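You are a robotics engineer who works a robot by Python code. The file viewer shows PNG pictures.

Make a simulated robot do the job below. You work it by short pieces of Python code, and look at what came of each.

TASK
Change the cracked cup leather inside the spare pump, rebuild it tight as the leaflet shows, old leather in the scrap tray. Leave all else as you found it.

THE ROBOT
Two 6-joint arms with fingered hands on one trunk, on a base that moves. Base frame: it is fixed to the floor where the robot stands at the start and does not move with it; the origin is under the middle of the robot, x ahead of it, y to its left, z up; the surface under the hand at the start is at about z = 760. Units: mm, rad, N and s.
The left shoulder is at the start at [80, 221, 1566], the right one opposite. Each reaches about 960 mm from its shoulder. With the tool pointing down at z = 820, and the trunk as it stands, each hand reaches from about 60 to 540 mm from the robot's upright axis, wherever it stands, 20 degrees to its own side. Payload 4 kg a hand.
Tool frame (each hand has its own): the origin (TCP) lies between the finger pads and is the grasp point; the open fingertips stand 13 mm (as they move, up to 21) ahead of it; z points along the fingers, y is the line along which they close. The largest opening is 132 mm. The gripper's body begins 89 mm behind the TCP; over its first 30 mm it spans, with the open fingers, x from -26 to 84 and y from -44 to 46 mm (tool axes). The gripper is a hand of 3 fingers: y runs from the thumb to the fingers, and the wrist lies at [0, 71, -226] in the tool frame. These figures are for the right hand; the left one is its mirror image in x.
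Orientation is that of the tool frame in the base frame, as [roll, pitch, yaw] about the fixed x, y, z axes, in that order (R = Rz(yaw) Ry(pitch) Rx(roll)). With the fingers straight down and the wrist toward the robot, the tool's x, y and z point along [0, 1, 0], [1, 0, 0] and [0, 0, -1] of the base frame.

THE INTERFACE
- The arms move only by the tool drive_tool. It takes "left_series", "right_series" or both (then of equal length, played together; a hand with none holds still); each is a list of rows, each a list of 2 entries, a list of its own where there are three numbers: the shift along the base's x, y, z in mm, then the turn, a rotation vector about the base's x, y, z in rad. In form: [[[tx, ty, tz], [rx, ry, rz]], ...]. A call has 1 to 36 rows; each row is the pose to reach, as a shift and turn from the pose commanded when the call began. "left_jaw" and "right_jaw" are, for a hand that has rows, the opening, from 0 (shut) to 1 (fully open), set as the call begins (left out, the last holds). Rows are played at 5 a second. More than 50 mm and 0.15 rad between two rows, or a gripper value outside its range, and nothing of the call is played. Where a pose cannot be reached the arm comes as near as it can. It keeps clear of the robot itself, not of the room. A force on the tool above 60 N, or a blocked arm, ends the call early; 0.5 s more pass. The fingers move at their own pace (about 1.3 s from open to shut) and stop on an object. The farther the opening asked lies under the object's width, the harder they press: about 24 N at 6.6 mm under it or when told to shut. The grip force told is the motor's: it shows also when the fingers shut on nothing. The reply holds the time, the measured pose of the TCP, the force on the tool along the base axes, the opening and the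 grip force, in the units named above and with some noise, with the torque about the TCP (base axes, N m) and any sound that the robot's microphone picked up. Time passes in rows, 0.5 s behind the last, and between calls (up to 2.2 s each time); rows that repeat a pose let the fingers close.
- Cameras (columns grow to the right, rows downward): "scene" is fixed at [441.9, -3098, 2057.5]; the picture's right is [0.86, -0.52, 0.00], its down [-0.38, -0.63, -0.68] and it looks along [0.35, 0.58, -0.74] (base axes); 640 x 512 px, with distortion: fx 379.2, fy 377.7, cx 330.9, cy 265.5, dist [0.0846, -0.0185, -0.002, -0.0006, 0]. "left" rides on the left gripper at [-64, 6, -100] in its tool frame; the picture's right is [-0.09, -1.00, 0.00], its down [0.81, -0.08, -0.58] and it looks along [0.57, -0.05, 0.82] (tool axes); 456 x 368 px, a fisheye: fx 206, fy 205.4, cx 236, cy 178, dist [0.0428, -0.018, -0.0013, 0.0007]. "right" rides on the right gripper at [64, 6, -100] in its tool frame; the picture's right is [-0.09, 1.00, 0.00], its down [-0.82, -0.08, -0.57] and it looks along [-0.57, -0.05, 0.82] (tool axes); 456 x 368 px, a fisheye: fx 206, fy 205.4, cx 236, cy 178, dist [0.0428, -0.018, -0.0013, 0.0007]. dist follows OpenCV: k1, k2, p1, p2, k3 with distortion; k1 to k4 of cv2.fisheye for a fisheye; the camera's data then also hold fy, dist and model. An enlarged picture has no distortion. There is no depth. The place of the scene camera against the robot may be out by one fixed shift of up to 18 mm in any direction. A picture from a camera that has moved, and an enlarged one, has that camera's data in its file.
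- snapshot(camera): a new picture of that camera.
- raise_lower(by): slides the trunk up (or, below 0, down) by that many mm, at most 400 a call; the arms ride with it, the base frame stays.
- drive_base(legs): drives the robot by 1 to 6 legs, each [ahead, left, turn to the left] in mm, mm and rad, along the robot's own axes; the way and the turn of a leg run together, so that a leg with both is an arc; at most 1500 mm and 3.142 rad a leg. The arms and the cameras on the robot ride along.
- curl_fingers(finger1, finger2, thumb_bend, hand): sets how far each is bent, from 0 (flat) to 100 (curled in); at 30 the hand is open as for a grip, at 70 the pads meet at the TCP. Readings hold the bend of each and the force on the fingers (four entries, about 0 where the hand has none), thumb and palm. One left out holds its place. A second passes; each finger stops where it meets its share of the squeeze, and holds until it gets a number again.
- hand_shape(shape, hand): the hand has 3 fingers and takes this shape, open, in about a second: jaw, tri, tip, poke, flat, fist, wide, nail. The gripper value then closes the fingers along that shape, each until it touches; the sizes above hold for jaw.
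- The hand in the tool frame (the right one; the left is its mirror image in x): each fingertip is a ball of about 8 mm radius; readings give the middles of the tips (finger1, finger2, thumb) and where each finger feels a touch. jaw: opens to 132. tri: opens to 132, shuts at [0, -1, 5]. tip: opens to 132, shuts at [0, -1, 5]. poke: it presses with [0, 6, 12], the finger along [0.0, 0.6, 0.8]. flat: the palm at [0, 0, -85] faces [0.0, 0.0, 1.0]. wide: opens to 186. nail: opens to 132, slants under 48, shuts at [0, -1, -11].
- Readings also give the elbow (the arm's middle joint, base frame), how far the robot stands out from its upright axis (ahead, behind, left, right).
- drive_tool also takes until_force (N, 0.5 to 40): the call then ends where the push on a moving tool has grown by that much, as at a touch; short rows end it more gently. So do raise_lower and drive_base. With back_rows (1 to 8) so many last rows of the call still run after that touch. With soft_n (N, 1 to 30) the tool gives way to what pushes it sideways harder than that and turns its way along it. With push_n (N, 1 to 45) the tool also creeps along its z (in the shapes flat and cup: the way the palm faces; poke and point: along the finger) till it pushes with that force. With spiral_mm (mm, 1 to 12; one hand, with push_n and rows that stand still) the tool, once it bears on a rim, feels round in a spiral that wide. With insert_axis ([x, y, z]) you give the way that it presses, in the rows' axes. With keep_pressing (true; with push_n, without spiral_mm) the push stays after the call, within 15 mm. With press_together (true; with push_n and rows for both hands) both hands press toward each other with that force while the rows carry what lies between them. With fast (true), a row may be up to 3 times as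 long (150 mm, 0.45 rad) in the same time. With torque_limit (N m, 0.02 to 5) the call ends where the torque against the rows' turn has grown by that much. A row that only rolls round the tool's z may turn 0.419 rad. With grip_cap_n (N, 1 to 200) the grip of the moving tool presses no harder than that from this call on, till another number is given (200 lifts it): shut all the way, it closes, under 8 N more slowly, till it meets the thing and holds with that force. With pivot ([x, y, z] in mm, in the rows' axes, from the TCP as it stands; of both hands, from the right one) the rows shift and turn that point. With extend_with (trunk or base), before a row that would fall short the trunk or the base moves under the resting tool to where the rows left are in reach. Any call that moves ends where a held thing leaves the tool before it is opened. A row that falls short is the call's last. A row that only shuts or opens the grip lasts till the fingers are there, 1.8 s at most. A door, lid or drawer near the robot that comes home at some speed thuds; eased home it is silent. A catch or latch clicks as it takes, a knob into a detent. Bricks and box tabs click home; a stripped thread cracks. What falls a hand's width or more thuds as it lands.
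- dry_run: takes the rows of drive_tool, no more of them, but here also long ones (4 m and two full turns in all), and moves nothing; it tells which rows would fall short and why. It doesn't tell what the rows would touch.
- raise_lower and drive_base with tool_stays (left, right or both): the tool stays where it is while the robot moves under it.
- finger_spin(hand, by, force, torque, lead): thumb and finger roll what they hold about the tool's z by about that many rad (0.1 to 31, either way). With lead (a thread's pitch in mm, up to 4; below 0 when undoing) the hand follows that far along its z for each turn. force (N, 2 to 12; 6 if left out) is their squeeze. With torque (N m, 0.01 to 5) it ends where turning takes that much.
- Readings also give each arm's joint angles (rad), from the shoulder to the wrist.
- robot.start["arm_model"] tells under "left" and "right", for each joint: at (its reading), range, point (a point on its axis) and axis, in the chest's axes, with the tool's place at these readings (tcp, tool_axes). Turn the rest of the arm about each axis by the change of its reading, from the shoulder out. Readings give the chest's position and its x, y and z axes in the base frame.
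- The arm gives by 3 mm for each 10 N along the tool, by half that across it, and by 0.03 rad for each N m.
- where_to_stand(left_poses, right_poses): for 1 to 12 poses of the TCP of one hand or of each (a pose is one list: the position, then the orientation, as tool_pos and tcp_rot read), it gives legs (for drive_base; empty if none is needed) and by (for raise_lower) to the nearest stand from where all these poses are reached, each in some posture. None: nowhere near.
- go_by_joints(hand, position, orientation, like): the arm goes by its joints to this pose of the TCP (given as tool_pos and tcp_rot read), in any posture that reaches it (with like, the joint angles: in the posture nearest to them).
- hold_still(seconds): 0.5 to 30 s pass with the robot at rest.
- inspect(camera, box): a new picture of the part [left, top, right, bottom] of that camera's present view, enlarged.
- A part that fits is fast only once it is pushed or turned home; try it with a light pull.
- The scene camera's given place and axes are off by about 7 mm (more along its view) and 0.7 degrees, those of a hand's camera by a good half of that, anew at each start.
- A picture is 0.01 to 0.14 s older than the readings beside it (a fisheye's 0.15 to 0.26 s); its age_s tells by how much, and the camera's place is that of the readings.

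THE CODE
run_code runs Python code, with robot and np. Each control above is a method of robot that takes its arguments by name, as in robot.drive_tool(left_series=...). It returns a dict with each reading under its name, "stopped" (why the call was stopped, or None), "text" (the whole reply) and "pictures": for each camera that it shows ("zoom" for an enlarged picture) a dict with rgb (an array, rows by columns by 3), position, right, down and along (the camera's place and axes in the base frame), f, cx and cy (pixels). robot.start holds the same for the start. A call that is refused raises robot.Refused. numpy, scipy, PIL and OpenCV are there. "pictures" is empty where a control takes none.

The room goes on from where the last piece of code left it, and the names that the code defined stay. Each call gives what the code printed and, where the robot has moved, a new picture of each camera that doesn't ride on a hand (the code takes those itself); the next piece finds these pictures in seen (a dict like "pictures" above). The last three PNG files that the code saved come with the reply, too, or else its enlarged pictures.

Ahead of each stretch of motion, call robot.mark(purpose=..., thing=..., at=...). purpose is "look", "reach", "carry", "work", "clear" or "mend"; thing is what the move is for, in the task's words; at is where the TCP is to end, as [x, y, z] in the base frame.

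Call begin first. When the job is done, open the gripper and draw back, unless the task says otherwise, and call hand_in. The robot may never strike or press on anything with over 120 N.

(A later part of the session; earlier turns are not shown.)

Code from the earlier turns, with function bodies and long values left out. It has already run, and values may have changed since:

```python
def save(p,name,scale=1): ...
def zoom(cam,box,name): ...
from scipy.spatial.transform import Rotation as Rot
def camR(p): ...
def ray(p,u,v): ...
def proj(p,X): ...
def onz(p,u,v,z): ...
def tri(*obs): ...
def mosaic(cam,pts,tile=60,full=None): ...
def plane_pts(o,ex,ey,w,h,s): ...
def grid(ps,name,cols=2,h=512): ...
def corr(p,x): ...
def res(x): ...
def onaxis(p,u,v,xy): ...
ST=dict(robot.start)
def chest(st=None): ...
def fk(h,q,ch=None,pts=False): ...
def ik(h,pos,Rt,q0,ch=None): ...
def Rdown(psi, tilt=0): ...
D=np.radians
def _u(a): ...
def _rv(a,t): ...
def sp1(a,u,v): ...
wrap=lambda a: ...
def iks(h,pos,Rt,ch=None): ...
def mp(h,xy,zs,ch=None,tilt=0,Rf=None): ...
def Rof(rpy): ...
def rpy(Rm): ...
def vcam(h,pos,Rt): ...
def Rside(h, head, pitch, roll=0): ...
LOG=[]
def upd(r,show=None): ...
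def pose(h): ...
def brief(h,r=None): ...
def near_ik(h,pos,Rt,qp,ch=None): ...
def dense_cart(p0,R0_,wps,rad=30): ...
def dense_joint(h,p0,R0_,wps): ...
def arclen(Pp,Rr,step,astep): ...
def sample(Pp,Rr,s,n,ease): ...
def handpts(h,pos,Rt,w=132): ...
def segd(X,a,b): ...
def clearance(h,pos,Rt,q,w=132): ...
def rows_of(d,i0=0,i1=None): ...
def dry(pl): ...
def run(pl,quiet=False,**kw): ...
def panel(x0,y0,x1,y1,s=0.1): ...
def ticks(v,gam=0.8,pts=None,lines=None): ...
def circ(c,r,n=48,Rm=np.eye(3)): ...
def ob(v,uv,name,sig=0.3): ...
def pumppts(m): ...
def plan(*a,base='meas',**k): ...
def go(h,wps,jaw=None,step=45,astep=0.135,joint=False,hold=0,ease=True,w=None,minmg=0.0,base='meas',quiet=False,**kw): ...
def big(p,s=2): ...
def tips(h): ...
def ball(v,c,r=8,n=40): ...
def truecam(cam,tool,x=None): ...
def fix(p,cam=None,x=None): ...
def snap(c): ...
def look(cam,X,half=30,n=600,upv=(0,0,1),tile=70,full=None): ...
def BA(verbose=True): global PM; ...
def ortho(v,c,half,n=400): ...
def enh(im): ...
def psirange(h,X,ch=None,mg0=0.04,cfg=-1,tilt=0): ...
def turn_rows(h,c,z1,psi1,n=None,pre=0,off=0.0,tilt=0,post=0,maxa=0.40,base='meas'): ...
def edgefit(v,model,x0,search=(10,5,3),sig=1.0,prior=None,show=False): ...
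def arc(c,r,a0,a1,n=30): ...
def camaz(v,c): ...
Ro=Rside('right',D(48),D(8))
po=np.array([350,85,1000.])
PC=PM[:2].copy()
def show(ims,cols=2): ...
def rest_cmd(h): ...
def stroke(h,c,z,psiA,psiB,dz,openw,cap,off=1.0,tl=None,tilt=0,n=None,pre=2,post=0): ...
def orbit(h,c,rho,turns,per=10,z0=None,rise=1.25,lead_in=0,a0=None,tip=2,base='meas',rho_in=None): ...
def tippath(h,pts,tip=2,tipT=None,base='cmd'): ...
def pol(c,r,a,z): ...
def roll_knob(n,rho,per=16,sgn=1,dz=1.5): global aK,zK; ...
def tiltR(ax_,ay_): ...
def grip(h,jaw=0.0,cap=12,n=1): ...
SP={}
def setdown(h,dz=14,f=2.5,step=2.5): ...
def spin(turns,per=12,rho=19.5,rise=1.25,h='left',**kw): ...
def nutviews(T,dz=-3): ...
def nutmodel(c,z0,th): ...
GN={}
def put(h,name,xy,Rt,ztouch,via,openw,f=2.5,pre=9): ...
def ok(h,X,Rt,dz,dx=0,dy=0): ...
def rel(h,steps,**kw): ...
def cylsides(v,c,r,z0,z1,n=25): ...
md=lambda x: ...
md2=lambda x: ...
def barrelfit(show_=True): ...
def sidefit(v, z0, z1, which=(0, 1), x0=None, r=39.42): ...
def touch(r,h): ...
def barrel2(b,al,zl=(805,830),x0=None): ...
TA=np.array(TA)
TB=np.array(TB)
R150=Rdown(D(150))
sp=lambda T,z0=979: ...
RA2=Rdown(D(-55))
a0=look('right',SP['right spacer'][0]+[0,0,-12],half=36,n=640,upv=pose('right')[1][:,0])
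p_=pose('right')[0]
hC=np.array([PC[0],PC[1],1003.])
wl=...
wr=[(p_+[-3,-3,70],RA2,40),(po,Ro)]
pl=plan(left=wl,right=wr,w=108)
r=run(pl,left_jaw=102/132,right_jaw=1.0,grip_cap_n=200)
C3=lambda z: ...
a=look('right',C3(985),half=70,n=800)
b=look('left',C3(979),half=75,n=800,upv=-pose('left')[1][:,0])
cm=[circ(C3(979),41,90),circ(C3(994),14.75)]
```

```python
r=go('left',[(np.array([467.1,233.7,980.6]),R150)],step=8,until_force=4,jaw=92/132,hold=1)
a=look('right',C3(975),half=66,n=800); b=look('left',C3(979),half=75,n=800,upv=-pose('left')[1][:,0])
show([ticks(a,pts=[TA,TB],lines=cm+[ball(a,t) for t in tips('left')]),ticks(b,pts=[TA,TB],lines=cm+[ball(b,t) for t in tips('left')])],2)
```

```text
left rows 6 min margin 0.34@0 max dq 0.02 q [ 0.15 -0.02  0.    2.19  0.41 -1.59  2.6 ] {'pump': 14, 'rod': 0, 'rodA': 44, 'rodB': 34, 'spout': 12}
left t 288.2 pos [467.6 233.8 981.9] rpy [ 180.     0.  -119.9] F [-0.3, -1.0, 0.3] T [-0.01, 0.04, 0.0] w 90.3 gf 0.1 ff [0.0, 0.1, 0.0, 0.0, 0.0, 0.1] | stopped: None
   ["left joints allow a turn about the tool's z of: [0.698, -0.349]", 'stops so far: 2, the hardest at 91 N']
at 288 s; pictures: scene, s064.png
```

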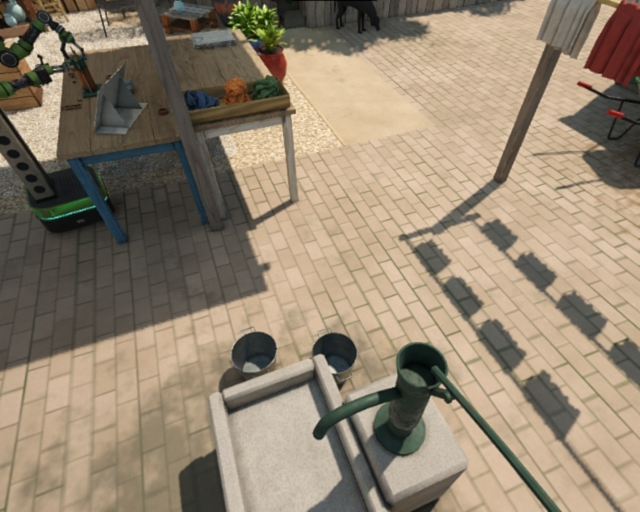

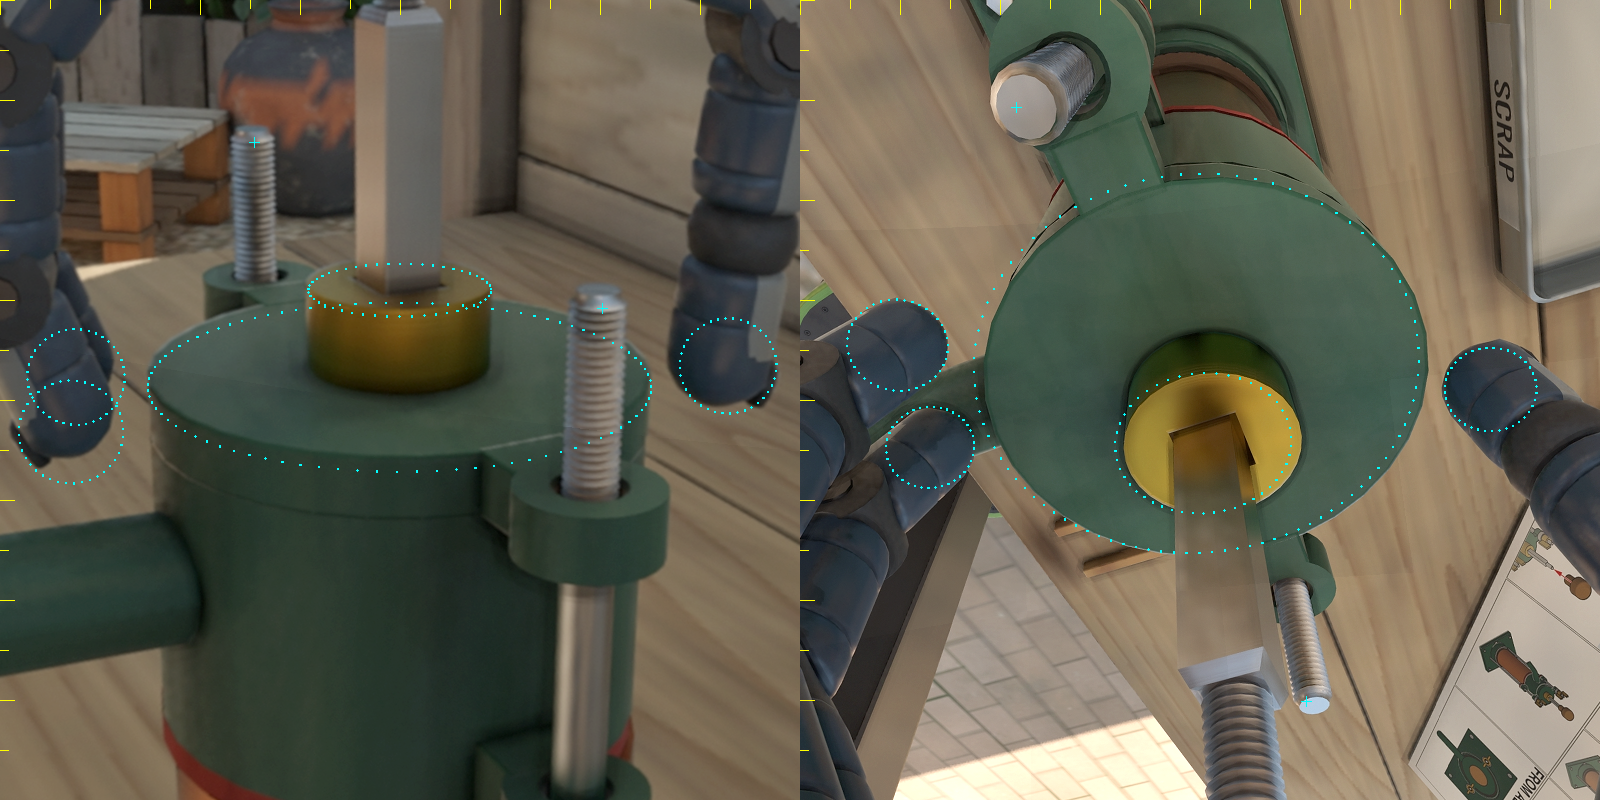

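```python
r=rel('left',[(0.7,-0.4,-2.0),(0.7,-0.4,-2.0)])
r=grip('left',jaw=74/132,cap=10,n=3); touch(r,'left')
for i in range(2):
    r=upd(robot.hold_still(seconds=0.5)); brief('left'); touch(r,'left')
a=look('right',C3(975),half=66,n=800); b=look('left',C3(979),half=75,n=800,upv=-pose('left')[1][:,0])
show([ticks(a,pts=[TA,TB],lines=cm+[ball(a,t) for t in tips('left')]),ticks(b,pts=[TA,TB],lines=cm+[ball(b,t) for t in tips('left')])],2)
```

```text
left t 288.9 pos [467.6 234.2 978.4] rpy [ 180.     0.  -119.9] F [-0.3, 0.6, 0.5] T [-0.03, -0.03, 0.03] w 90.3 gf 0.1 ff [0.0, 0.0, 0.1, 0.0, 0.0, 0.0] | stopped: None
   ["left joints allow a turn about the tool's z of: [0.698, -0.349]", 'stops so far: 2, the hardest at 91 N']
left t 290.8 pos [466.3 234.4 979.3] rpy [ 180.     0.  -119.8] F [1.9, 2.0, 2.0] T [-0.02, 0.04, -0.08] w 72.3 gf 2.2 ff [0.0, 0.1, 0.0, 0.0, 0.0, 0.1] | stopped: None
   ["left joints allow a turn about the tool's z of: [0.698, -0.349]", 'stops so far: 2, the hardest at 91 N']
   tips [[-11.8, 43.8, 5.1], [12.1, 44.9, 4.5], [0.4, -45.5, 4.8]]
   tips [[-11.8, 43.8, 5.1], [12.1, 44.9, 4.5], [0.4, -45.5, 4.8]] ['left_mean force: [0.82, 0.9, 1.92]']
left t 291.4 pos [466.1 234.  979.2] rpy [ 180.     0.  -119.8] F [-0.2, 1.8, 1.8] T [-0.04, 0.02, 0.04] w 74.8 gf 5.3 ff [0.1, 0.2, 0.0, 0.0, 0.1, 0.0] | stopped: None
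   tips [[-12.2, 44.9, 5.4], [12.4, 45.9, 5.0], [0.0, -46.5, 4.5]] ['left_mean force: [1.06, 1.6, 2.12]']
left t 291.9 pos [466.4 234.5 979.6] rpy [ 179.9    0.1 -119.8] F [0.1, 0.4, 0.0] T [-0.03, 0.0, 0.01] w 74.3 gf 0.3 ff [0.4, 0.3, 0.0, 0.0, 0.5, 0.0] | stopped: None
   tips [[-12.2, 44.9, 5.4], [12.4, 45.9, 5.0], [0.0, -46.5, 4.5]] ['left_mean force: [2.22, 3.06, 2.99]', 'left_touch: [-, [10.9, 39.6, 5.7], [1.4, -40.0, 3.5]]']
at 292 s; pictures: scene, s065.png
```

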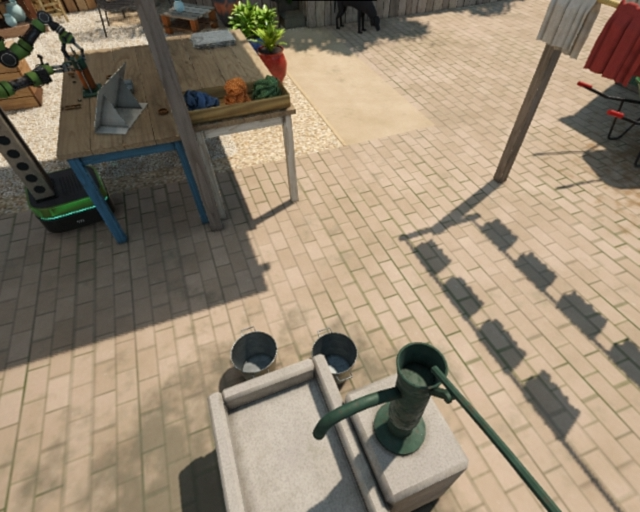

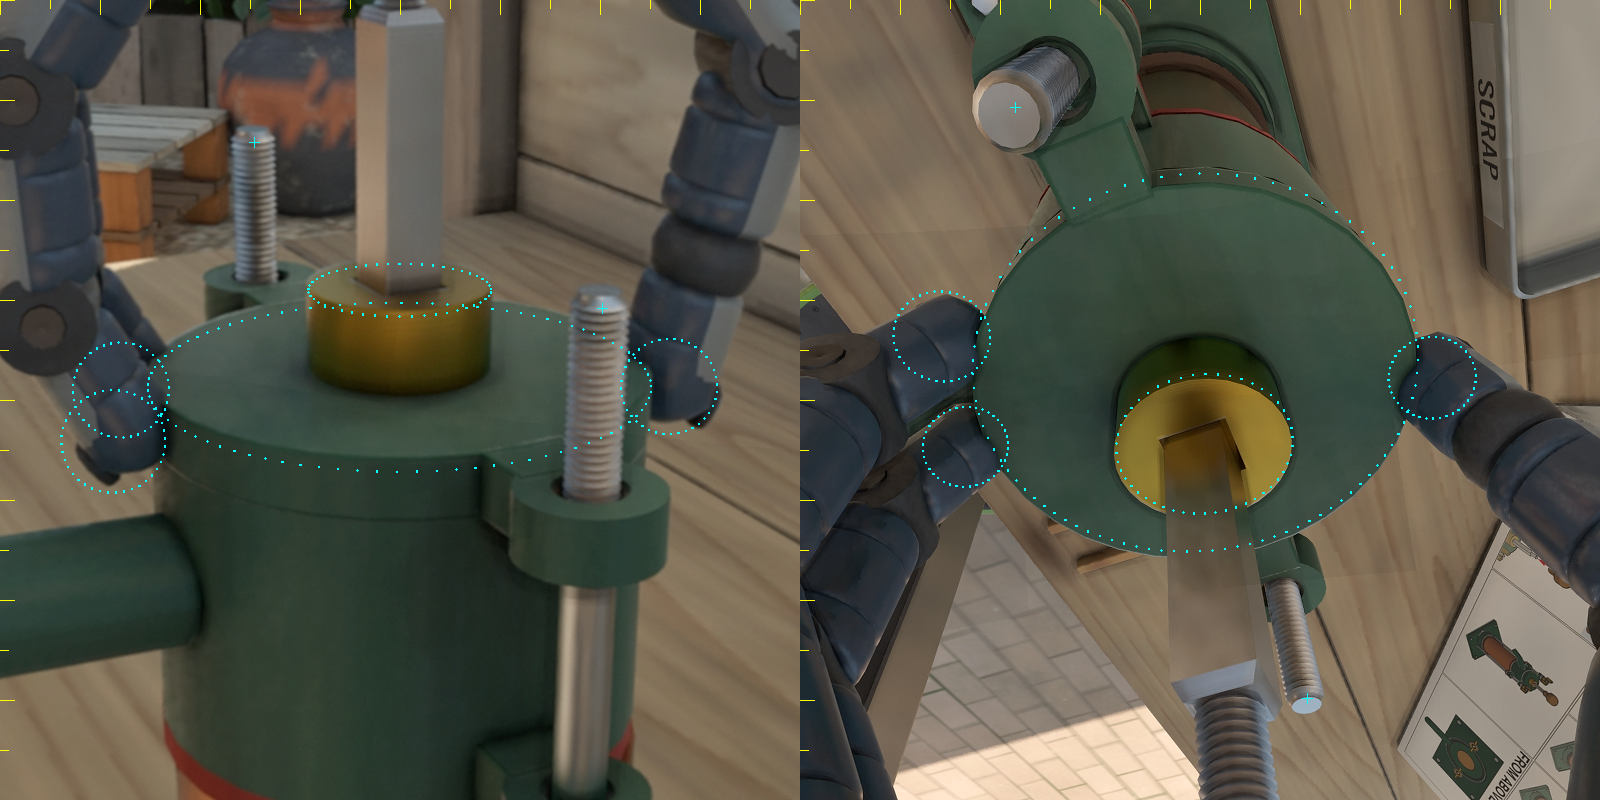

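```python
for i in range(8):
    r=upd(robot.hold_still(seconds=0.5))
    g=lambda k:[l.split(': ',1)[1] for l in r['text'].split('\n') if l.startswith(k)]
    print(ST['t'],ST['left_tool_pos'],'F',ST['left_contact_force'],'mean',g('left_mean'),'T',ST['left_torque'],'w',ST['left_grip_width'],'gf',ST['left_gripper_force'],'ff',ST['left_finger forces'],g('left_bend'),g('left_fingertips'),g('left_touch'))
print(r['text'])
```

```text
292.4 [466.2, 234.2, 979.4] F [0.9, 1.9, 0.8] mean ['[1.33, 1.88, 1.64]'] T [0.1, -0.13, 0.09] w 72.8 gf 3.6 ff [0.0, 0.0, 0.0, 0.1, 0.0, 0.1] ['[48.0, 47.0, 48.0]'] ['[[-12.2, 44.9, 5.4], [12.3, 44.8, 5.3], [-0.2, -45.7, 4.3]]'] []
292.9 [466.2, 234.3, 979.8] F [0.0, 1.2, 2.1] mean ['[1.19, 2.51, 2.73]'] T [0.01, 0.01, 0.08] w 76.2 gf 1.4 ff [0.0, 0.1, 0.0, 0.0, 0.1, 0.1] ['[47.0, 47.0, 47.0]'] ['[[-12.3, 45.5, 6.4], [13.0, 45.9, 6.0], [-0.4, -46.7, 4.5]]'] []
293.5 [467.8, 235.8, 982.0] F [2.3, 2.6, 5.5] mean ['[1.51, 3.07, 3.92]'] T [0.13, 0.11, 0.18] w 70.1 gf 0.6 ff [0.1, 0.0, 0.0, 0.0, 0.0, 0.0] ['[49.0, 48.0, 48.0]'] ['[[-12.4, 43.4, 5.0], [12.1, 43.5, 4.3], [-0.4, -45.7, 4.2]]'] []
294.1 [467.3, 235.1, 979.3] F [0.6, 0.1, 0.5] mean ['[0.47, 1.11, 2.17]'] T [0.03, -0.01, 0.0] w 72.2 gf 0.8 ff [0.5, 0.6, 0.0, 0.0, 1.0, 0.0] ['[48.0, 48.0, 48.0]'] ['[[-11.9, 44.7, 5.1], [11.7, 44.5, 5.3], [0.1, -45.8, 3.7]]'] ['[[-9.2, 39.0, 5.7], [11.4, 38.5, 5.4], [1.2, -40.6, 4.1]]']
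294.6 [467.4, 235.1, 979.4] F [0.7, 0.6, 0.0] mean ['[-0.02, 0.6, 0.45]'] T [0.04, 0.03, 0.01] w 72.0 gf 0.5 ff [0.9, 1.2, 0.0, 0.0, 2.0, 0.1] ['[48.0, 48.0, 48.0]'] ['[[-11.9, 44.7, 5.1], [11.7, 44.5, 5.3], [0.1, -45.8, 3.7]]'] ['[[-9.6, 38.8, 4.9], [11.0, 39.0, 4.7], [0.9, -40.7, 3.6]]']
295.1 [467.4, 235.2, 979.4] F [0.3, 0.2, 0.4] mean ['[-0.26, 0.54, 0.17]'] T [-0.03, 0.01, -0.01] w 72.0 gf 0.7 ff [0.8, 1.3, 0.0, 0.0, 2.0, 0.0] ['[48.0, 48.0, 48.0]'] ['[[-11.9, 44.7, 5.1], [11.7, 44.5, 5.3], [0.1, -45.8, 3.7]]'] ['[[-10.3, 39.0, 5.0], [10.4, 38.8, 4.8], [1.3, -40.3, 3.8]]']
295.6 [467.4, 235.2, 979.5] F [-0.6, -0.3, 0.1] mean ['[0.31, 0.32, 0.92]'] T [0.03, 0.04, 0.03] w 72.0 gf 0.1 ff [0.8, 1.4, 0.0, 0.0, 1.9, 0.0] ['[48.0, 48.0, 48.0]'] ['[[-11.9, 44.7, 5.1], [11.7, 44.5, 5.3], [0.1, -45.8, 3.7]]'] ['[[-10.0, 38.1, 4.2], [10.9, 38.8, 5.0], [0.7, -39.5, 3.7]]']
296.2 [467.4, 235.2, 979.5] F [-0.5, 0.7, -0.6] mean ['[0.23, 0.25, 0.24]'] T [0.01, 0.0, 0.04] w 72.0 gf 1.1 ff [0.9, 1.3, 0.0, 0.0, 1.9, 0.0] ['[48.0, 48.0, 48.0]'] ['[[-11.9, 44.7, 5.1], [11.7, 44.5, 5.3], [0.1, -45.8, 3.7]]'] ['[[-9.1, 39.2, 4.9], [10.1, 39.5, 5.1], [0.8, -39.4, 3.9]]']
t: 296.2
left_tool_pos: [467.4, 235.2, 979.5]
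left_tcp_rot: [3.14, -0.001, -2.095]
left_contact_force: [-0.5, 0.7, -0.6]
left_mean force: [0.23, 0.25, 0.24]
left_torque: [0.01, 0.0, 0.04]
left_grip_width: 72.0
left_gripper_force: 1.1
left_shape: jaw
left_bend: [48.0, 48.0, 48.0]
left_finger forces: [0.9, 1.3, 0.0, 0.0, 1.9, 0.0]
left_fingertips: [[-11.9, 44.7, 5.1], [11.7, 44.5, 5.3], [0.1, -45.8, 3.7]]
left_touch: [[-9.1, 39.2, 4.9], [10.1, 39.5, 5.1], [0.8, -39.4, 3.9]]
left_joint angles: [0.147, -0.033, 0.0, 2.206, 0.41, -1.59, 2.604]
left_elbow: [102.8, 225.5, 1044.0]
right_tool_pos: [349.9, 83.3, 1000.3]
right_tcp_rot: [-3.085, -1.428, 0.781]
right_contact_force: [0.0, -1.1, 0.2]
right_mean force: [0.44, -0.4, 0.24]
right_torque: [-0.01, -0.01, 0.0]
right_grip_width: 131.7
right_gripper_force: 0.2
right_shape: jaw
right_bend: [30.0, 30.0, 30.0]
right_finger forces: [0.0, 0.0, 0.0, 0.1, 0.0, 0.0]
right_fingertips: [[12.0, 73.5, 5.1], [-11.4, 73.6, 4.9], [-0.3, -75.4, 3.9]]
right_joint angles: [-0.485, -0.503, 0.0, 2.068, 1.454, -1.058, 0.152]
right_elbow: [-48.2, -288.7, 1072.1]
trunk travel left (down, up): [-671.0, 169.0]
robot x, y, heading: [1.1, -2.3, -0.001]
stands out: [539.0, 290.0, 323.0, 360.0]
chest position: [2.0, 0.6, 1418.8]
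chest axes: [[1.0, 0.0, -0.001], [0.0, 1.0, -0.0002], [0.001, 0.0002, 1.0]]
stops so far: 2, the hardest at 91 N
at 296 s; pictures: scene
```

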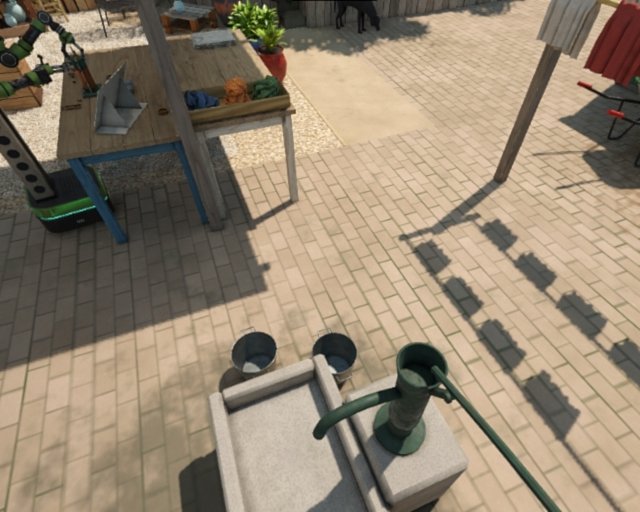

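```python
def watch(h,n=4,s=0.5):
    for i in range(n):
        r=upd(robot.hold_still(seconds=s)); line(h,r)
    return r
def line(h,r):
    g=lambda k:''.join(l.split(': ',1)[1] for l in r['text'].split('\n') if l.startswith(k))
    print(ST['t'],ST[h+'_tool_pos'],'F',ST[h+'_contact_force'],'mean',g(h+'_mean'),'T',ST[h+'_torque'],'w',ST[h+'_grip_width'],'gf',ST[h+'_gripper_force'],'ff',ST[h+'_finger forces'],g(h+'_touch'),r['stopped'] or '',[l for l in r['text'].split('\n') if 'sound' in l or 'heard' in l] or '')
r=upd(robot.drive_tool(left_series=[[[0,0,0],[0,0,0]]],left_jaw=68/132,grip_cap_n=7.5)); line('left',r)
r=watch('left',3)
```

```text
297.0 [468.2, 234.2, 980.6] F [0.5, -0.1, 2.5] mean [0.84, 1.21, 3.55] T [0.01, 0.05, 0.04] w 68.8 gf 3.4 ff [1.2, 1.7, 0.1, 0.0, 3.6, 0.0] [[-11.5, 39.3, 4.7], [10.8, 39.9, 5.0], [0.1, -40.2, 3.6]]  
297.5 [468.5, 234.6, 980.5] F [2.0, 1.2, 3.1] mean [1.77, 2.21, 6.66] T [-0.08, 0.01, 0.03] w 68.5 gf 6.5 ff [1.3, 1.9, 0.0, 0.0, 4.6, 0.0] [[-11.3, 38.8, 5.2], [10.2, 40.4, 5.0], [1.1, -40.1, 3.6]]  
298.0 [468.2, 234.7, 980.2] F [1.4, 4.7, 5.2] mean [1.7, 2.43, 6.56] T [-0.03, -0.01, 0.13] w 69.9 gf 4.2 ff [0.1, 0.0, 0.0, 0.1, 0.0, 0.0]   
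298.7 [468.3, 234.4, 980.7] F [0.9, 4.3, 10.0] mean [1.77, 2.95, 8.56] T [0.36, 0.25, 0.6] w 69.9 gf 6.8 ff [0.1, 0.0, 0.0, 0.0, 0.1, 0.0]
at 299 s; pictures: scene
```

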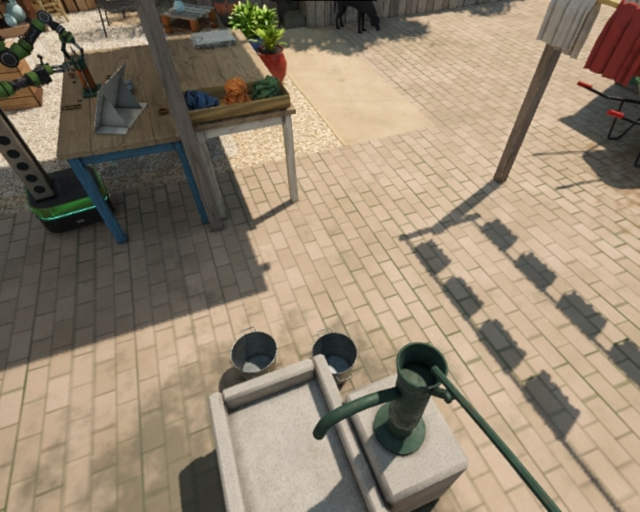

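```python
a0=look('right',C3(975),half=60,n=640)
robot.mark(purpose='carry',thing='cap',at=[629.,411.,790.])
r=upd(robot.drive_tool(left_series=[[[0,0,z_],[0,0,0]] for z_ in (2,4,6,8)])); line('left',r)
a=look('right',C3(975),half=60,n=640)
r=watch('left',2)
b=look('right',C3(975),half=60,n=640)
show([ticks(a0),ticks(a),ticks(b,lines=[ball(b,t) for t in tips('left')])],3)
```

```text
300.3 [466.0, 233.9, 987.3] F [0.0, 0.6, 3.2] mean  T [0.0, -0.07, -0.01] w 67.6 gf 3.7 ff [1.3, 1.7, 0.1, 0.0, 3.5, 0.0] [[-10.9, 38.5, 7.8], [11.1, 39.5, 8.2], [-0.8, -40.3, 7.9]]  
300.9 [466.5, 234.1, 989.7] F [0.0, 0.5, 3.3] mean [0.13, 0.27, 3.68] T [-0.02, -0.04, 0.0] w 65.4 gf 1.0 ff [0.6, 0.8, 0.0, 0.0, 1.9, 0.1] [[-11.0, 38.3, 8.5], [11.1, 38.5, 8.6], [0.6, -39.8, 9.3]]  
301.4 [467.0, 233.6, 987.7] F [0.4, 0.5, 2.9] mean [0.14, 0.47, 2.12] T [-0.04, -0.06, 0.0] w 66.1 gf 0.6 ff [0.2, 0.5, 0.0, 0.0, 2.4, 0.1] [-, [10.8, 38.7, 7.3], [-0.4, -41.3, 8.0]]
at 301 s; pictures: scene, s066.png
```

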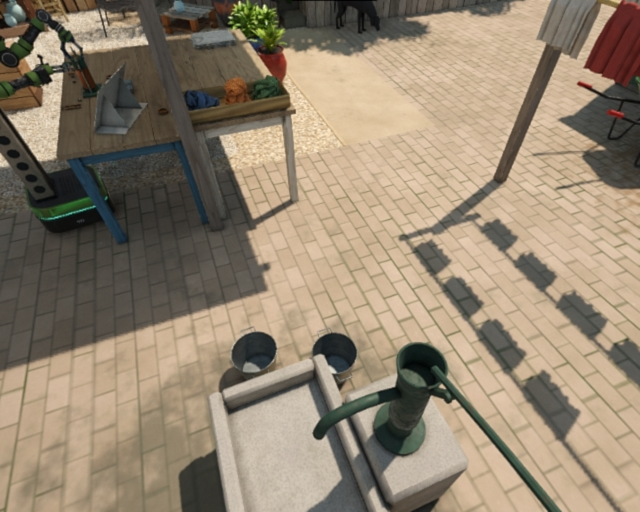

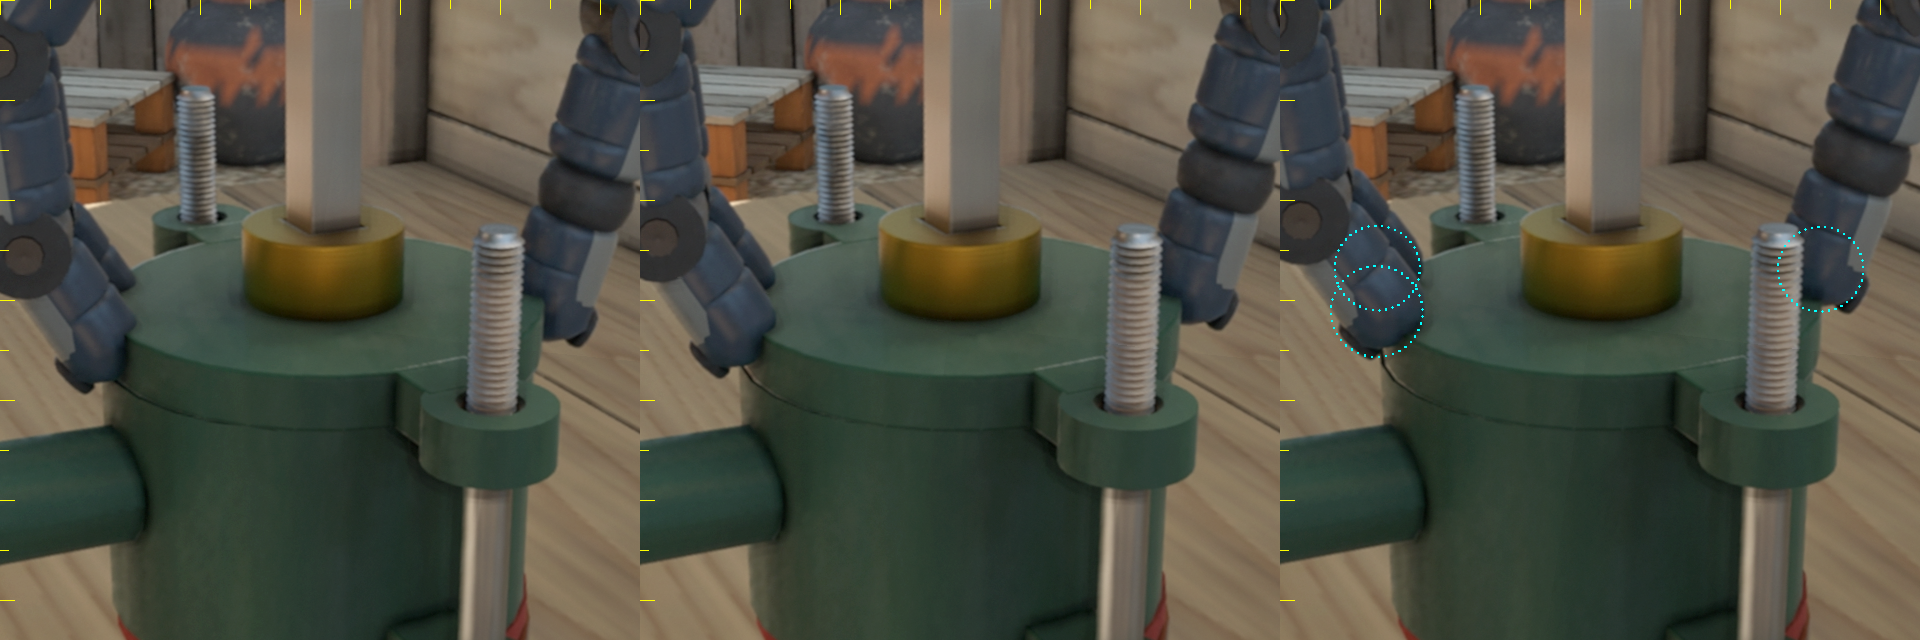

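```python
def prs(t): return dict(l.split(': ',1) for l in t.split('\n') if ': ' in l)
for t_ in LOG:
    e=prs(t_)
    if float(e['t'])>0:
        s=e['t']
        for h in ('left','right'):
            if h+'_tool_pos' not in e: continue
            act=float(e[h+'_gripper_force'])>0.4 or h+'_touch' in e
            if act: s+=f" | {h[0]} {e[h+'_tool_pos']} F{e[h+'_contact_force']} m{e.get(h+'_mean force','')} w{e[h+'_grip_width']} g{e[h+'_gripper_force']} {e[h+'_finger forces']} {e.get(h+'_touch','')}"
        if len(s)>8 and float(e['t'])<258: print(s.replace(', ',','))
print()
for t_ in LOG[-16:]:
    e=prs(t_); print(e['t'],e['right_tool_pos'],e['right_contact_force'],e['right_torque'],e['right_grip_width'],e['right_gripper_force'],e['chest position'],e['left_joint angles'])
```

```text
,[9.2,20.6,4.9],[0.4,-19.3,3.4]]
61.7 | l [469.1,232.6,1070.6] F[3.2,-1.6,0.4] m[3.34,-1.3,-0.39] w36.8 g16.3 [7.6,7.5,0.1,0.1,16.5,0.0] [[-10.0,21.1,5.1],[8.9,20.1,4.6],[-0.1,-19.7,4.1]]
66.5 | l [469.1,232.5,1070.5] F[3.3,-0.4,1.1] m w36.8 g16.1 [7.7,7.5,0.1,0.0,16.5,0.0] [[-9.8,21.1,4.7],[7.8,20.1,5.5],[0.1,-20.3,3.9]]
70.7 | l [466.9,232.5,1070.7] F[-2.1,-2.9,-5.4] m w36.7 g14.1 [6.1,6.4,0.1,0.0,10.5,0.0] [[-8.5,20.8,4.8],[9.3,20.3,6.3],[0.3,-20.7,3.4]]
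75.4 | l [468.5,237.0,1072.7] F[-1.8,6.1,3.7] m w36.8 g13.7 [8.1,7.0,0.0,0.0,12.3,0.1] [[-9.6,19.0,4.5],[8.7,21.1,6.0],[0.1,-19.2,4.5]]
76.8 | l [466.9,230.2,1067.4] F[0.2,2.5,-1.5] m w44.8 g0.1 [1.7,0.2,0.0,0.0,0.1,0.1] [[-9.6,24.4,4.8],-,-]
79.7 | l [468.7,232.7,1068.6] F[2.5,-0.5,-6.1] m w36.4 g13.8 [5.3,5.7,0.0,0.0,13.1,0.1] [[-9.6,23.2,4.9],[7.4,22.7,5.7],[-0.3,-17.7,3.4]]
84.3 | l [469.6,234.5,1072.2] F[-0.8,1.6,0.5] m w36.3 g11.8 [5.5,6.6,0.1,0.0,9.9,0.1] [[-9.1,20.5,5.1],[8.4,21.4,5.9],[1.8,-19.4,4.4]]
88.4 | l [468.1,234.7,1074.0] F[-1.3,1.5,0.0] m w36.0 g11.5 [5.7,6.3,0.0,0.0,10.1,0.1] [[-8.8,20.2,4.8],[8.5,20.8,5.9],[1.1,-19.7,4.0]]
92.1 | l [468.6,234.6,1072.4] F[-1.2,2.1,0.2] m w36.0 g11.8 [6.0,6.7,0.1,0.1,9.9,0.0] [[-9.1,19.8,4.9],[8.5,20.4,6.1],[1.1,-20.7,3.8]]
96.2 | l [468.7,235.1,1073.4] F[-3.1,0.5,-3.7] m w36.1 g11.8 [5.6,6.0,0.0,0.0,8.8,0.1] [[-9.5,20.2,5.6],[9.1,21.2,5.8],[0.8,-20.0,3.8]]
108.6 | l [421.7,284.5,1091.0] F[3.3,-0.5,8.1] m w101.4 g0.1 [0.0,0.1,0.1,0.0,8.7,0.1] [-,-,[2.7,-67.8,12.1]]
115.7 | l [443.0,258.3,1073.3] F[0.9,-2.8,0.4] m w101.3 g0.0 [0.0,0.1,0.1,0.1,2.9,0.1] [-,-,[-0.7,-53.9,4.6]]
123.6 | l [443.5,296.3,1077.9] F[1.5,2.2,0.8] m w94.7 g0.1 [0.0,0.0,0.0,0.1,2.5,0.1] [-,-,[7.0,-53.3,6.6]]
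131.3 | l [467.1,220.2,1074.7] F[-0.1,-0.9,-0.9] m[0.09,0.06,0.06] w36.6 g11.8 [5.9,5.8,0.0,0.0,12.1,0.1] [[-10.2,21.3,4.9],[10.6,21.9,4.7],[0.5,-19.2,4.7]]
134.4 | l [467.0,232.6,1100.1] F[-0.1,0.0,-0.4] m w36.5 g12.0 [6.1,5.9,0.0,0.0,11.8,0.1] [[-9.7,21.8,5.6],[10.4,21.8,5.3],[-0.2,-19.8,3.9]]
137.7 | l [389.8,539.1,803.1] F[0.5,-0.3,-0.2] m w36.5 g12.1 [5.9,5.5,0.0,0.0,11.1,0.0] [[-10.2,21.6,4.9],[9.8,21.2,5.0],[0.1,-19.0,4.4]]
139.7 | l [393.0,541.7,791.2] F[-0.8,-0.5,1.1] m w36.4 g11.8 [6.0,6.5,0.1,0.1,11.7,0.0] [[-9.9,20.5,6.0],[8.4,21.3,4.5],[-0.3,-18.5,3.0]]
147.9 | l [418.5,342.1,1006.4] F[0.1,2.1,-0.9] m w98.0 g0.0 [0.0,0.1,0.1,0.0,2.2,0.0] [-,-,[5.0,-66.0,4.6]]
155.9 | l [417.3,342.3,1011.4] F[-0.1,1.6,1.0] m w99.0 g0.1 [0.1,0.0,0.0,0.0,1.9,0.0] [-,-,[5.4,-63.7,5.4]]
167.6 | l [480.1,288.9,1006.0] F[0.7,-0.4,-0.1] m[0.17,-0.06,0.3] w9.7 g9.6 [4.7,4.7,0.0,0.0,9.3,0.0] [[-6.6,10.0,5.1],[5.5,8.6,4.8],[-1.1,-5.4,3.9]]
169.1 | l [480.5,291.8,1030.5] F[0.5,1.1,0.0] m w9.9 g10.0 [5.3,5.2,0.0,0.0,8.3,0.0] [[-6.6,10.4,5.4],[6.3,9.1,5.5],[-1.8,-5.2,4.3]]
171.4 | l [465.1,456.5,781.8] F[1.0,-0.8,-0.7] m w9.7 g10.2 [5.7,5.2,0.1,0.0,8.1,0.0] [[-7.5,9.8,5.2],[6.1,8.9,5.3],[-1.9,-4.7,3.9]]
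173.0 | l [466.4,457.3,774.8] F[-0.6,0.2,0.2] m w9.8 g9.9 [7.1,5.4,0.0,0.0,8.4,0.0] [[-7.8,11.6,6.8],[5.9,9.1,5.2],[-2.2,-4.5,4.0]]
184.9 | l [397.6,225.1,1012.2] F[1.8,1.4,-0.1] m w99.0 g0.0 [0.0,0.0,0.1,0.0,1.7,0.1] [-,-,[7.1,-60.3,0.9]]
196.6 | l [458.6,175.9,1006.2] F[0.4,-1.3,0.4] m[0.27,-0.19,-0.06] w9.9 g9.9 [3.9,4.2,0.0,0.0,8.9,0.1] [[-6.3,10.0,5.3],[6.0,8.2,5.0],[0.5,-5.8,3.5]]
198.2 | l [458.5,176.7,1029.8] F[0.7,0.4,0.2] m w9.9 g10.1 [4.4,4.7,0.0,0.0,8.3,0.0] [[-5.9,9.0,5.1],[6.0,8.9,5.0],[0.2,-5.7,3.6]]
201.3 | l [454.2,395.2,783.4] F[0.2,-0.1,-1.0] m w9.9 g10.1 [4.8,4.9,0.0,0.1,8.1,0.0] [[-6.3,8.7,4.5],[6.0,8.4,4.7],[-0.4,-6.3,3.9]]
203.0 | l [455.9,397.1,775.1] F[-0.1,0.8,0.1] m w10.0 g10.0 [6.0,5.0,0.1,0.0,8.3,0.0] [[-7.2,8.6,6.0],[5.7,9.3,5.2],[0.1,-6.9,4.3]]
212.1 | l [470.2,233.5,983.6] F[1.6,0.1,4.7] m[0.24,0.11,0.7] w66.6 g23.9 [9.0,9.3,0.0,0.0,20.4,0.1] [[-10.8,41.2,4.5],[11.0,41.9,5.2],[0.2,-38.7,3.2]]
213.0 | l [470.3,234.0,991.7] F[-2.5,-0.9,8.3] m w31.2 g23.9 [8.9,11.6,0.0,0.0,13.8,0.0] [[-8.9,15.7,4.7],[9.6,16.0,6.2],[-0.4,-11.5,0.1]]
215.3 | l [470.0,234.4,993.2] F[-1.1,-1.2,5.7] m[-1.31,-0.87,6.11] w26.7 g18.1 [7.3,11.8,0.1,0.0,14.0,0.0] [[-8.1,13.8,5.1],[8.9,16.4,6.4],[-0.2,-12.2,0.8]]
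219.1 | l [469.8,235.1,978.7] F[1.4,2.3,3.6] m[0.47,1.42,2.53] w72.6 g1.4 [0.3,0.2,0.0,0.0,0.3,0.0] 
220.7 | l [470.1,235.8,980.8] F[1.7,2.9,7.6] m[1.0,3.03,8.38] w69.7 g7.7 [0.7,1.2,0.1,0.0,3.2,0.0] [[-9.9,38.8,4.4],[11.1,40.6,5.6],[0.9,-39.3,3.3]]
225.2 | l [467.4,232.1,995.5] F[0.9,-0.6,0.5] m w39.9 g0.0 [0.0,0.0,0.1,0.0,0.8,0.0] [-,-,[1.5,-30.6,13.4]]
226.4 | l [468.7,231.9,995.0] F[0.8,-0.7,0.0] m[0.41,-0.09,0.22] w26.2 g12.8 [4.9,4.2,0.0,0.0,10.0,0.0] [[-7.3,14.8,3.7],[7.5,13.6,4.3],[-0.4,-12.7,2.6]]
227.9 | l [470.0,232.5,1005.4] F[-0.7,2.3,4.0] m w20.4 g12.9 [0.0,0.0,0.0,0.1,0.1,0.0] 
237.2 | r [460.7,225.2,887.5] F[-10.0,-19.4,2.7] m[-2.31,-4.79,0.25] w65.3 g9.9 [3.9,3.9,0.0,0.0,8.7,0.0] [[11.2,37.9,4.9],[-12.3,37.7,5.1],[0.3,-37.9,4.3]]
237.7 | r [461.1,225.5,887.5] F[-5.6,-9.9,-0.3] m[-5.38,-10.37,0.81] w64.1 g11.7 [0.0,0.1,0.1,0.0,0.0,0.0] 
240.4 | r [451.0,210.3,883.9] F[-5.0,-7.3,-0.6] m w53.5 g5.2 [0.0,0.0,0.1,0.0,0.1,0.0] 
248.3 | r [479.8,252.4,888.6] F[0.7,-3.0,0.4] m[1.15,0.87,0.39] w59.1 g5.1 [2.5,2.9,0.0,0.1,1.7,0.0] [[12.1,27.6,-76.2],[-11.3,28.1,-76.6],[0.1,-37.7,-7.6]]
251.9 | r [475.3,255.9,889.3] F[3.0,13.2,0.5] m[2.85,8.22,0.04] w54.8 g10.1 [2.3,2.0,0.0,0.1,0.0,0.0] [[11.1,42.9,-26.9],[-11.9,32.8,-1.5],-]
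252.4 | r [477.7,255.5,890.0] F[5.2,11.8,0.4] m[5.09,13.45,0.63] w46.0 g4.2 [5.3,5.3,0.0,0.1,10.2,0.1] [[11.9,32.8,-0.4],[-12.4,32.3,-0.6],[0.2,-33.2,-9.1]]
252.9 | r [476.0,255.4,889.9] F[2.6,15.0,0.1] m[4.75,11.93,0.42] w52.1 g1.6 [2.6,1.8,0.0,0.0,0.0,0.1] [[13.0,34.7,0.0],[-10.7,42.8,-27.1],-]

291.9 [349.0, 83.6, 1001.7] [-0.7, 0.4, 0.3] [0.0, 0.0, 0.02] 131.7 0.0 [1.5, -0.5, 1419.3] [0.147, -0.031, 0.0, 2.208, 0.408, -1.59, 2.606]
292.4 [349.0, 83.5, 1001.8] [0.4, -0.1, 0.3] [0.01, 0.0, 0.03] 131.7 0.0 [1.6, -0.5, 1419.3] [0.147, -0.033, 0.0, 2.208, 0.408, -1.59, 2.606]
292.9 [348.9, 83.6, 1001.7] [-0.7, 0.6, -1.0] [0.0, -0.06, -0.04] 131.7 0.1 [1.5, -0.4, 1419.3] [0.147, -0.031, 0.0, 2.208, 0.408, -1.592, 2.608]
293.5 [349.8, 83.8, 1000.3] [0.0, 0.2, -0.6] [-0.01, 0.03, -0.02] 131.7 0.1 [1.9, 1.1, 1418.9] [0.147, -0.028, 0.0, 2.21, 0.405, -1.595, 2.609]
294.1 [349.9, 83.3, 1000.3] [-0.1, 0.4, 0.0] [0.0, -0.01, 0.0] 131.7 0.0 [2.0, 0.6, 1418.7] [0.147, -0.033, 0.0, 2.206, 0.408, -1.59, 2.604]
294.6 [349.9, 83.3, 1000.3] [-0.1, -0.3, -0.6] [-0.01, 0.03, 0.0] 131.7 0.1 [2.0, 0.6, 1418.8] [0.147, -0.033, 0.0, 2.206, 0.41, -1.59, 2.604]
295.1 [349.9, 83.3, 1000.3] [0.9, 0.2, -1.7] [0.0, 0.0, 0.01] 131.7 0.0 [2.0, 0.6, 1418.8] [0.147, -0.033, 0.0, 2.206, 0.41, -1.59, 2.604]
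295.6 [349.9, 83.3, 1000.3] [-0.7, 0.3, 0.4] [0.0, 0.04, -0.01] 131.7 0.0 [2.0, 0.6, 1418.8] [0.147, -0.033, 0.0, 2.206, 0.41, -1.59, 2.604]
296.2 [349.9, 83.3, 1000.3] [0.0, -1.1, 0.2] [-0.01, -0.01, 0.0] 131.7 0.2 [2.0, 0.6, 1418.8] [0.147, -0.033, 0.0, 2.206, 0.41, -1.59, 2.604]
297.0 [350.1, 83.6, 1000.2] [-0.1, -0.7, -0.4] [-0.03, 0.04, -0.01] 131.7 0.1 [0.6, -0.6, 1418.3] [0.145, -0.028, 0.0, 2.21, 0.403, -1.597, 2.613]
297.5 [350.2, 83.8, 1000.2] [0.5, -0.1, 0.0] [0.04, -0.01, 0.01] 131.7 0.0 [0.8, -0.3, 1418.3] [0.145, -0.028, 0.0, 2.21, 0.403, -1.597, 2.613]
298.0 [350.0, 83.8, 1000.3] [-0.8, -0.6, 0.4] [0.04, -0.01, 0.05] 131.7 0.1 [0.5, -0.4, 1418.3] [0.147, -0.028, 0.0, 2.208, 0.407, -1.595, 2.609]
298.7 [350.1, 83.7, 1000.3] [0.1, 0.3, -0.1] [-0.01, -0.02, -0.01] 131.7 0.0 [0.6, -0.4, 1418.3] [0.145, -0.026, 0.0, 2.21, 0.401, -1.599, 2.613]
300.3 [350.0, 83.6, 1000.5] [-0.1, 0.8, 0.9] [-0.01, 0.01, -0.02] 131.7 0.1 [0.7, -0.5, 1418.4] [0.148, -0.023, 0.0, 2.222, 0.41, -1.611, 2.613]
300.9 [350.2, 83.7, 1000.3] [-0.5, 0.5, -0.3] [0.04, 0.03, -0.01] 131.7 0.0 [0.8, -0.5, 1418.3] [0.148, -0.023, 0.0, 2.225, 0.412, -1.614, 2.615]
301.4 [350.2, 83.7, 1000.4] [0.2, 0.3, 0.1] [-0.01, 0.03, -0.01] 131.7 0.0 [0.8, -0.5, 1418.3] [0.147, -0.023, 0.0, 2.224, 0.412, -1.614, 2.615]
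at 301 s; pictures: none, as the robot has not moved
```

```python
robot.mark(purpose='mend',thing='cap',at=[468.5,233.0,995.])
r=go('left',[(np.array([468.3,233.1,997.]),R150)],step=6,quiet=True); line('left',r)
r=go('left',[(np.array([468.3,233.1,995.]),R150)],step=1,quiet=True,jaw=36/132,grip_cap_n=7,hold=1); line('left',r)
a=look('right',C3(987),half=40,n=700); b=look('left',C3(987),half=45,n=700,upv=-pose('left')[1][:,0])
show([ticks(a,lines=cm+[ball(a,t) for t in tips('left')]),ticks(b,lines=cm+[ball(b,t) for t in tips('left')])],2)
```

```text
302.7 [470.0, 234.1, 996.5] F [0.1, -0.4, 0.1] mean  T [0.01, 0.03, 0.0] w 67.3 gf 0.0 ff [0.1, 0.0, 0.1, 0.1, 0.0, 0.1]  stopped in row 2 (left hand): the held thing left the tool; the commanded pose is now the measured one 
304.7 [467.7, 232.8, 994.4] F [0.2, 0.9, -0.8] mean  T [-0.01, 0.0, 0.04] w 36.1 gf 0.1 ff [0.0, 0.7, 0.0, 0.0, 0.0, 0.0] [-, [10.7, 26.2, 14.8], -]
at 305 s; pictures: scene, s067.png
```

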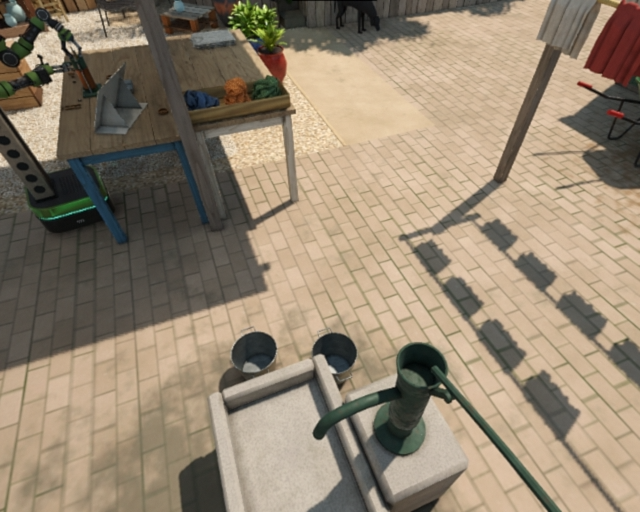

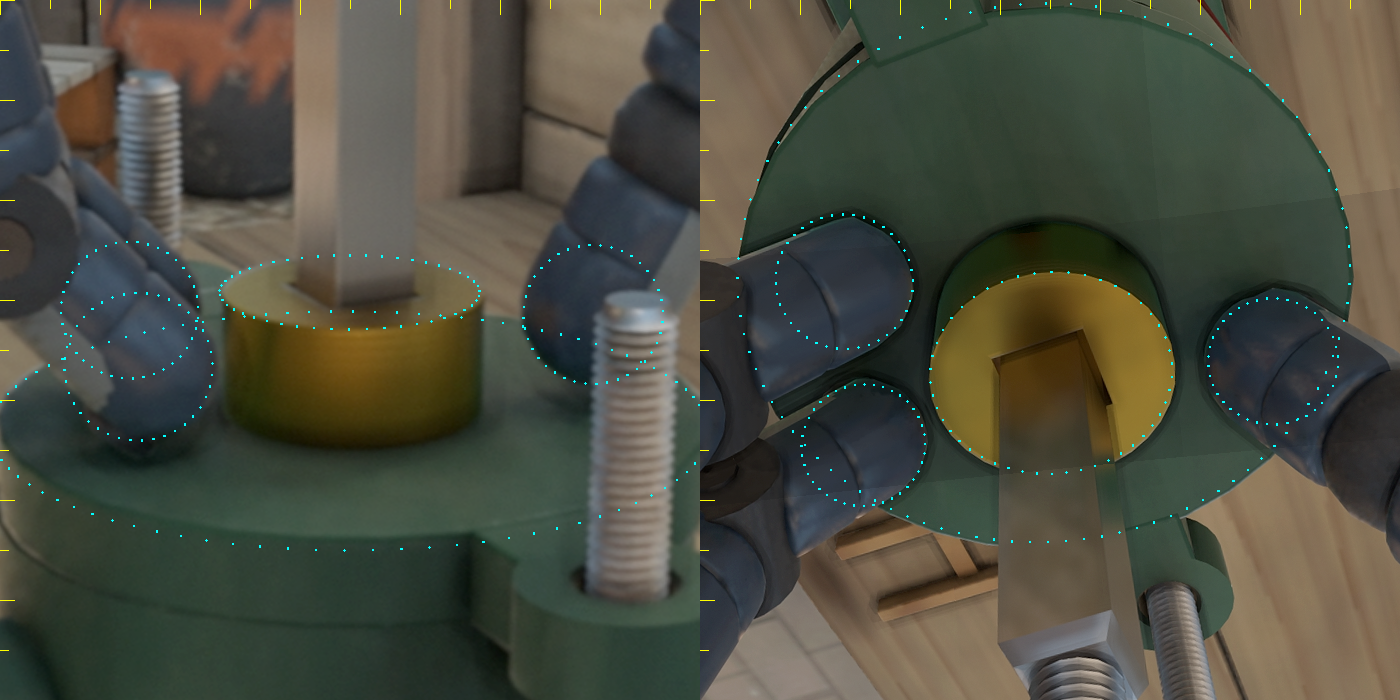

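```python
r=upd(robot.drive_tool(left_series=[[[0.3,0,0.6],[0,0,0]]]*4,left_jaw=21/132,grip_cap_n=14)); line('left',r)
r=watch('left',1)
robot.mark(purpose='carry',thing='cap',at=[629.,411.,800.])
ims=[]
for i in range(3):
    r=upd(robot.drive_tool(left_series=[[[0,0,1.5],[0,0,0]]]*3)); line('left',r)
    a=look('right',C3(985),half=40,n=640); ims.append(ticks(a,lines=[ball(a,t) for t in tips('left')]))
    if r['stopped']: break
show(ims,3)
```

```text
305.8 [468.4, 232.1, 995.1] F [-1.1, 1.0, 0.5] mean [-0.41, 0.24, -0.12] T [-0.03, 0.04, 0.0] w 25.4 gf 9.9 ff [3.9, 3.6, 0.1, 0.1, 7.2, 0.0] [[-8.1, 15.2, 4.8], [7.8, 13.3, 5.4], [-0.2, -12.8, 2.9]]  
306.4 [468.4, 232.1, 995.2] F [-0.3, 0.6, 0.0] mean [-0.41, 1.07, -0.27] T [0.01, 0.05, 0.01] w 25.1 gf 10.0 ff [4.1, 3.8, 0.0, 0.1, 7.5, 0.0] [[-8.3, 14.8, 5.1], [8.1, 14.3, 5.1], [-0.5, -13.1, 2.7]]  
307.4 [470.1, 232.5, 995.4] F [-0.4, -1.1, -3.9] mean [-0.46, -0.36, -3.32] T [0.01, 0.0, 0.0] w 24.4 gf 13.0 ff [5.7, 5.4, 0.0, 0.0, 11.4, 0.0] [[-7.9, 15.0, 5.2], [9.2, 14.3, 4.8], [-0.4, -12.9, 3.6]]  
308.1 [468.6, 231.7, 996.5] F [0.0, 0.4, -3.5] mean [-0.02, -0.05, -4.62] T [-0.02, -0.02, 0.05] w 24.5 gf 13.2 ff [6.2, 5.3, 0.0, 0.0, 11.4, 0.0] [[-7.2, 15.4, 5.1], [9.0, 13.8, 4.6], [-0.1, -12.9, 3.3]]  
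308.8 [467.9, 233.1, 997.9] F [-0.2, -0.6, -4.5] mean [0.49, 0.46, -4.81] T [0.02, 0.01, 0.02] w 24.5 gf 13.3 ff [6.2, 5.5, 0.0, 0.0, 11.3, 0.0] [[-8.6, 15.4, 5.0], [8.7, 14.5, 4.5], [-0.2, -12.1, 3.5]]
at 309 s; pictures: scene, s068.png
```

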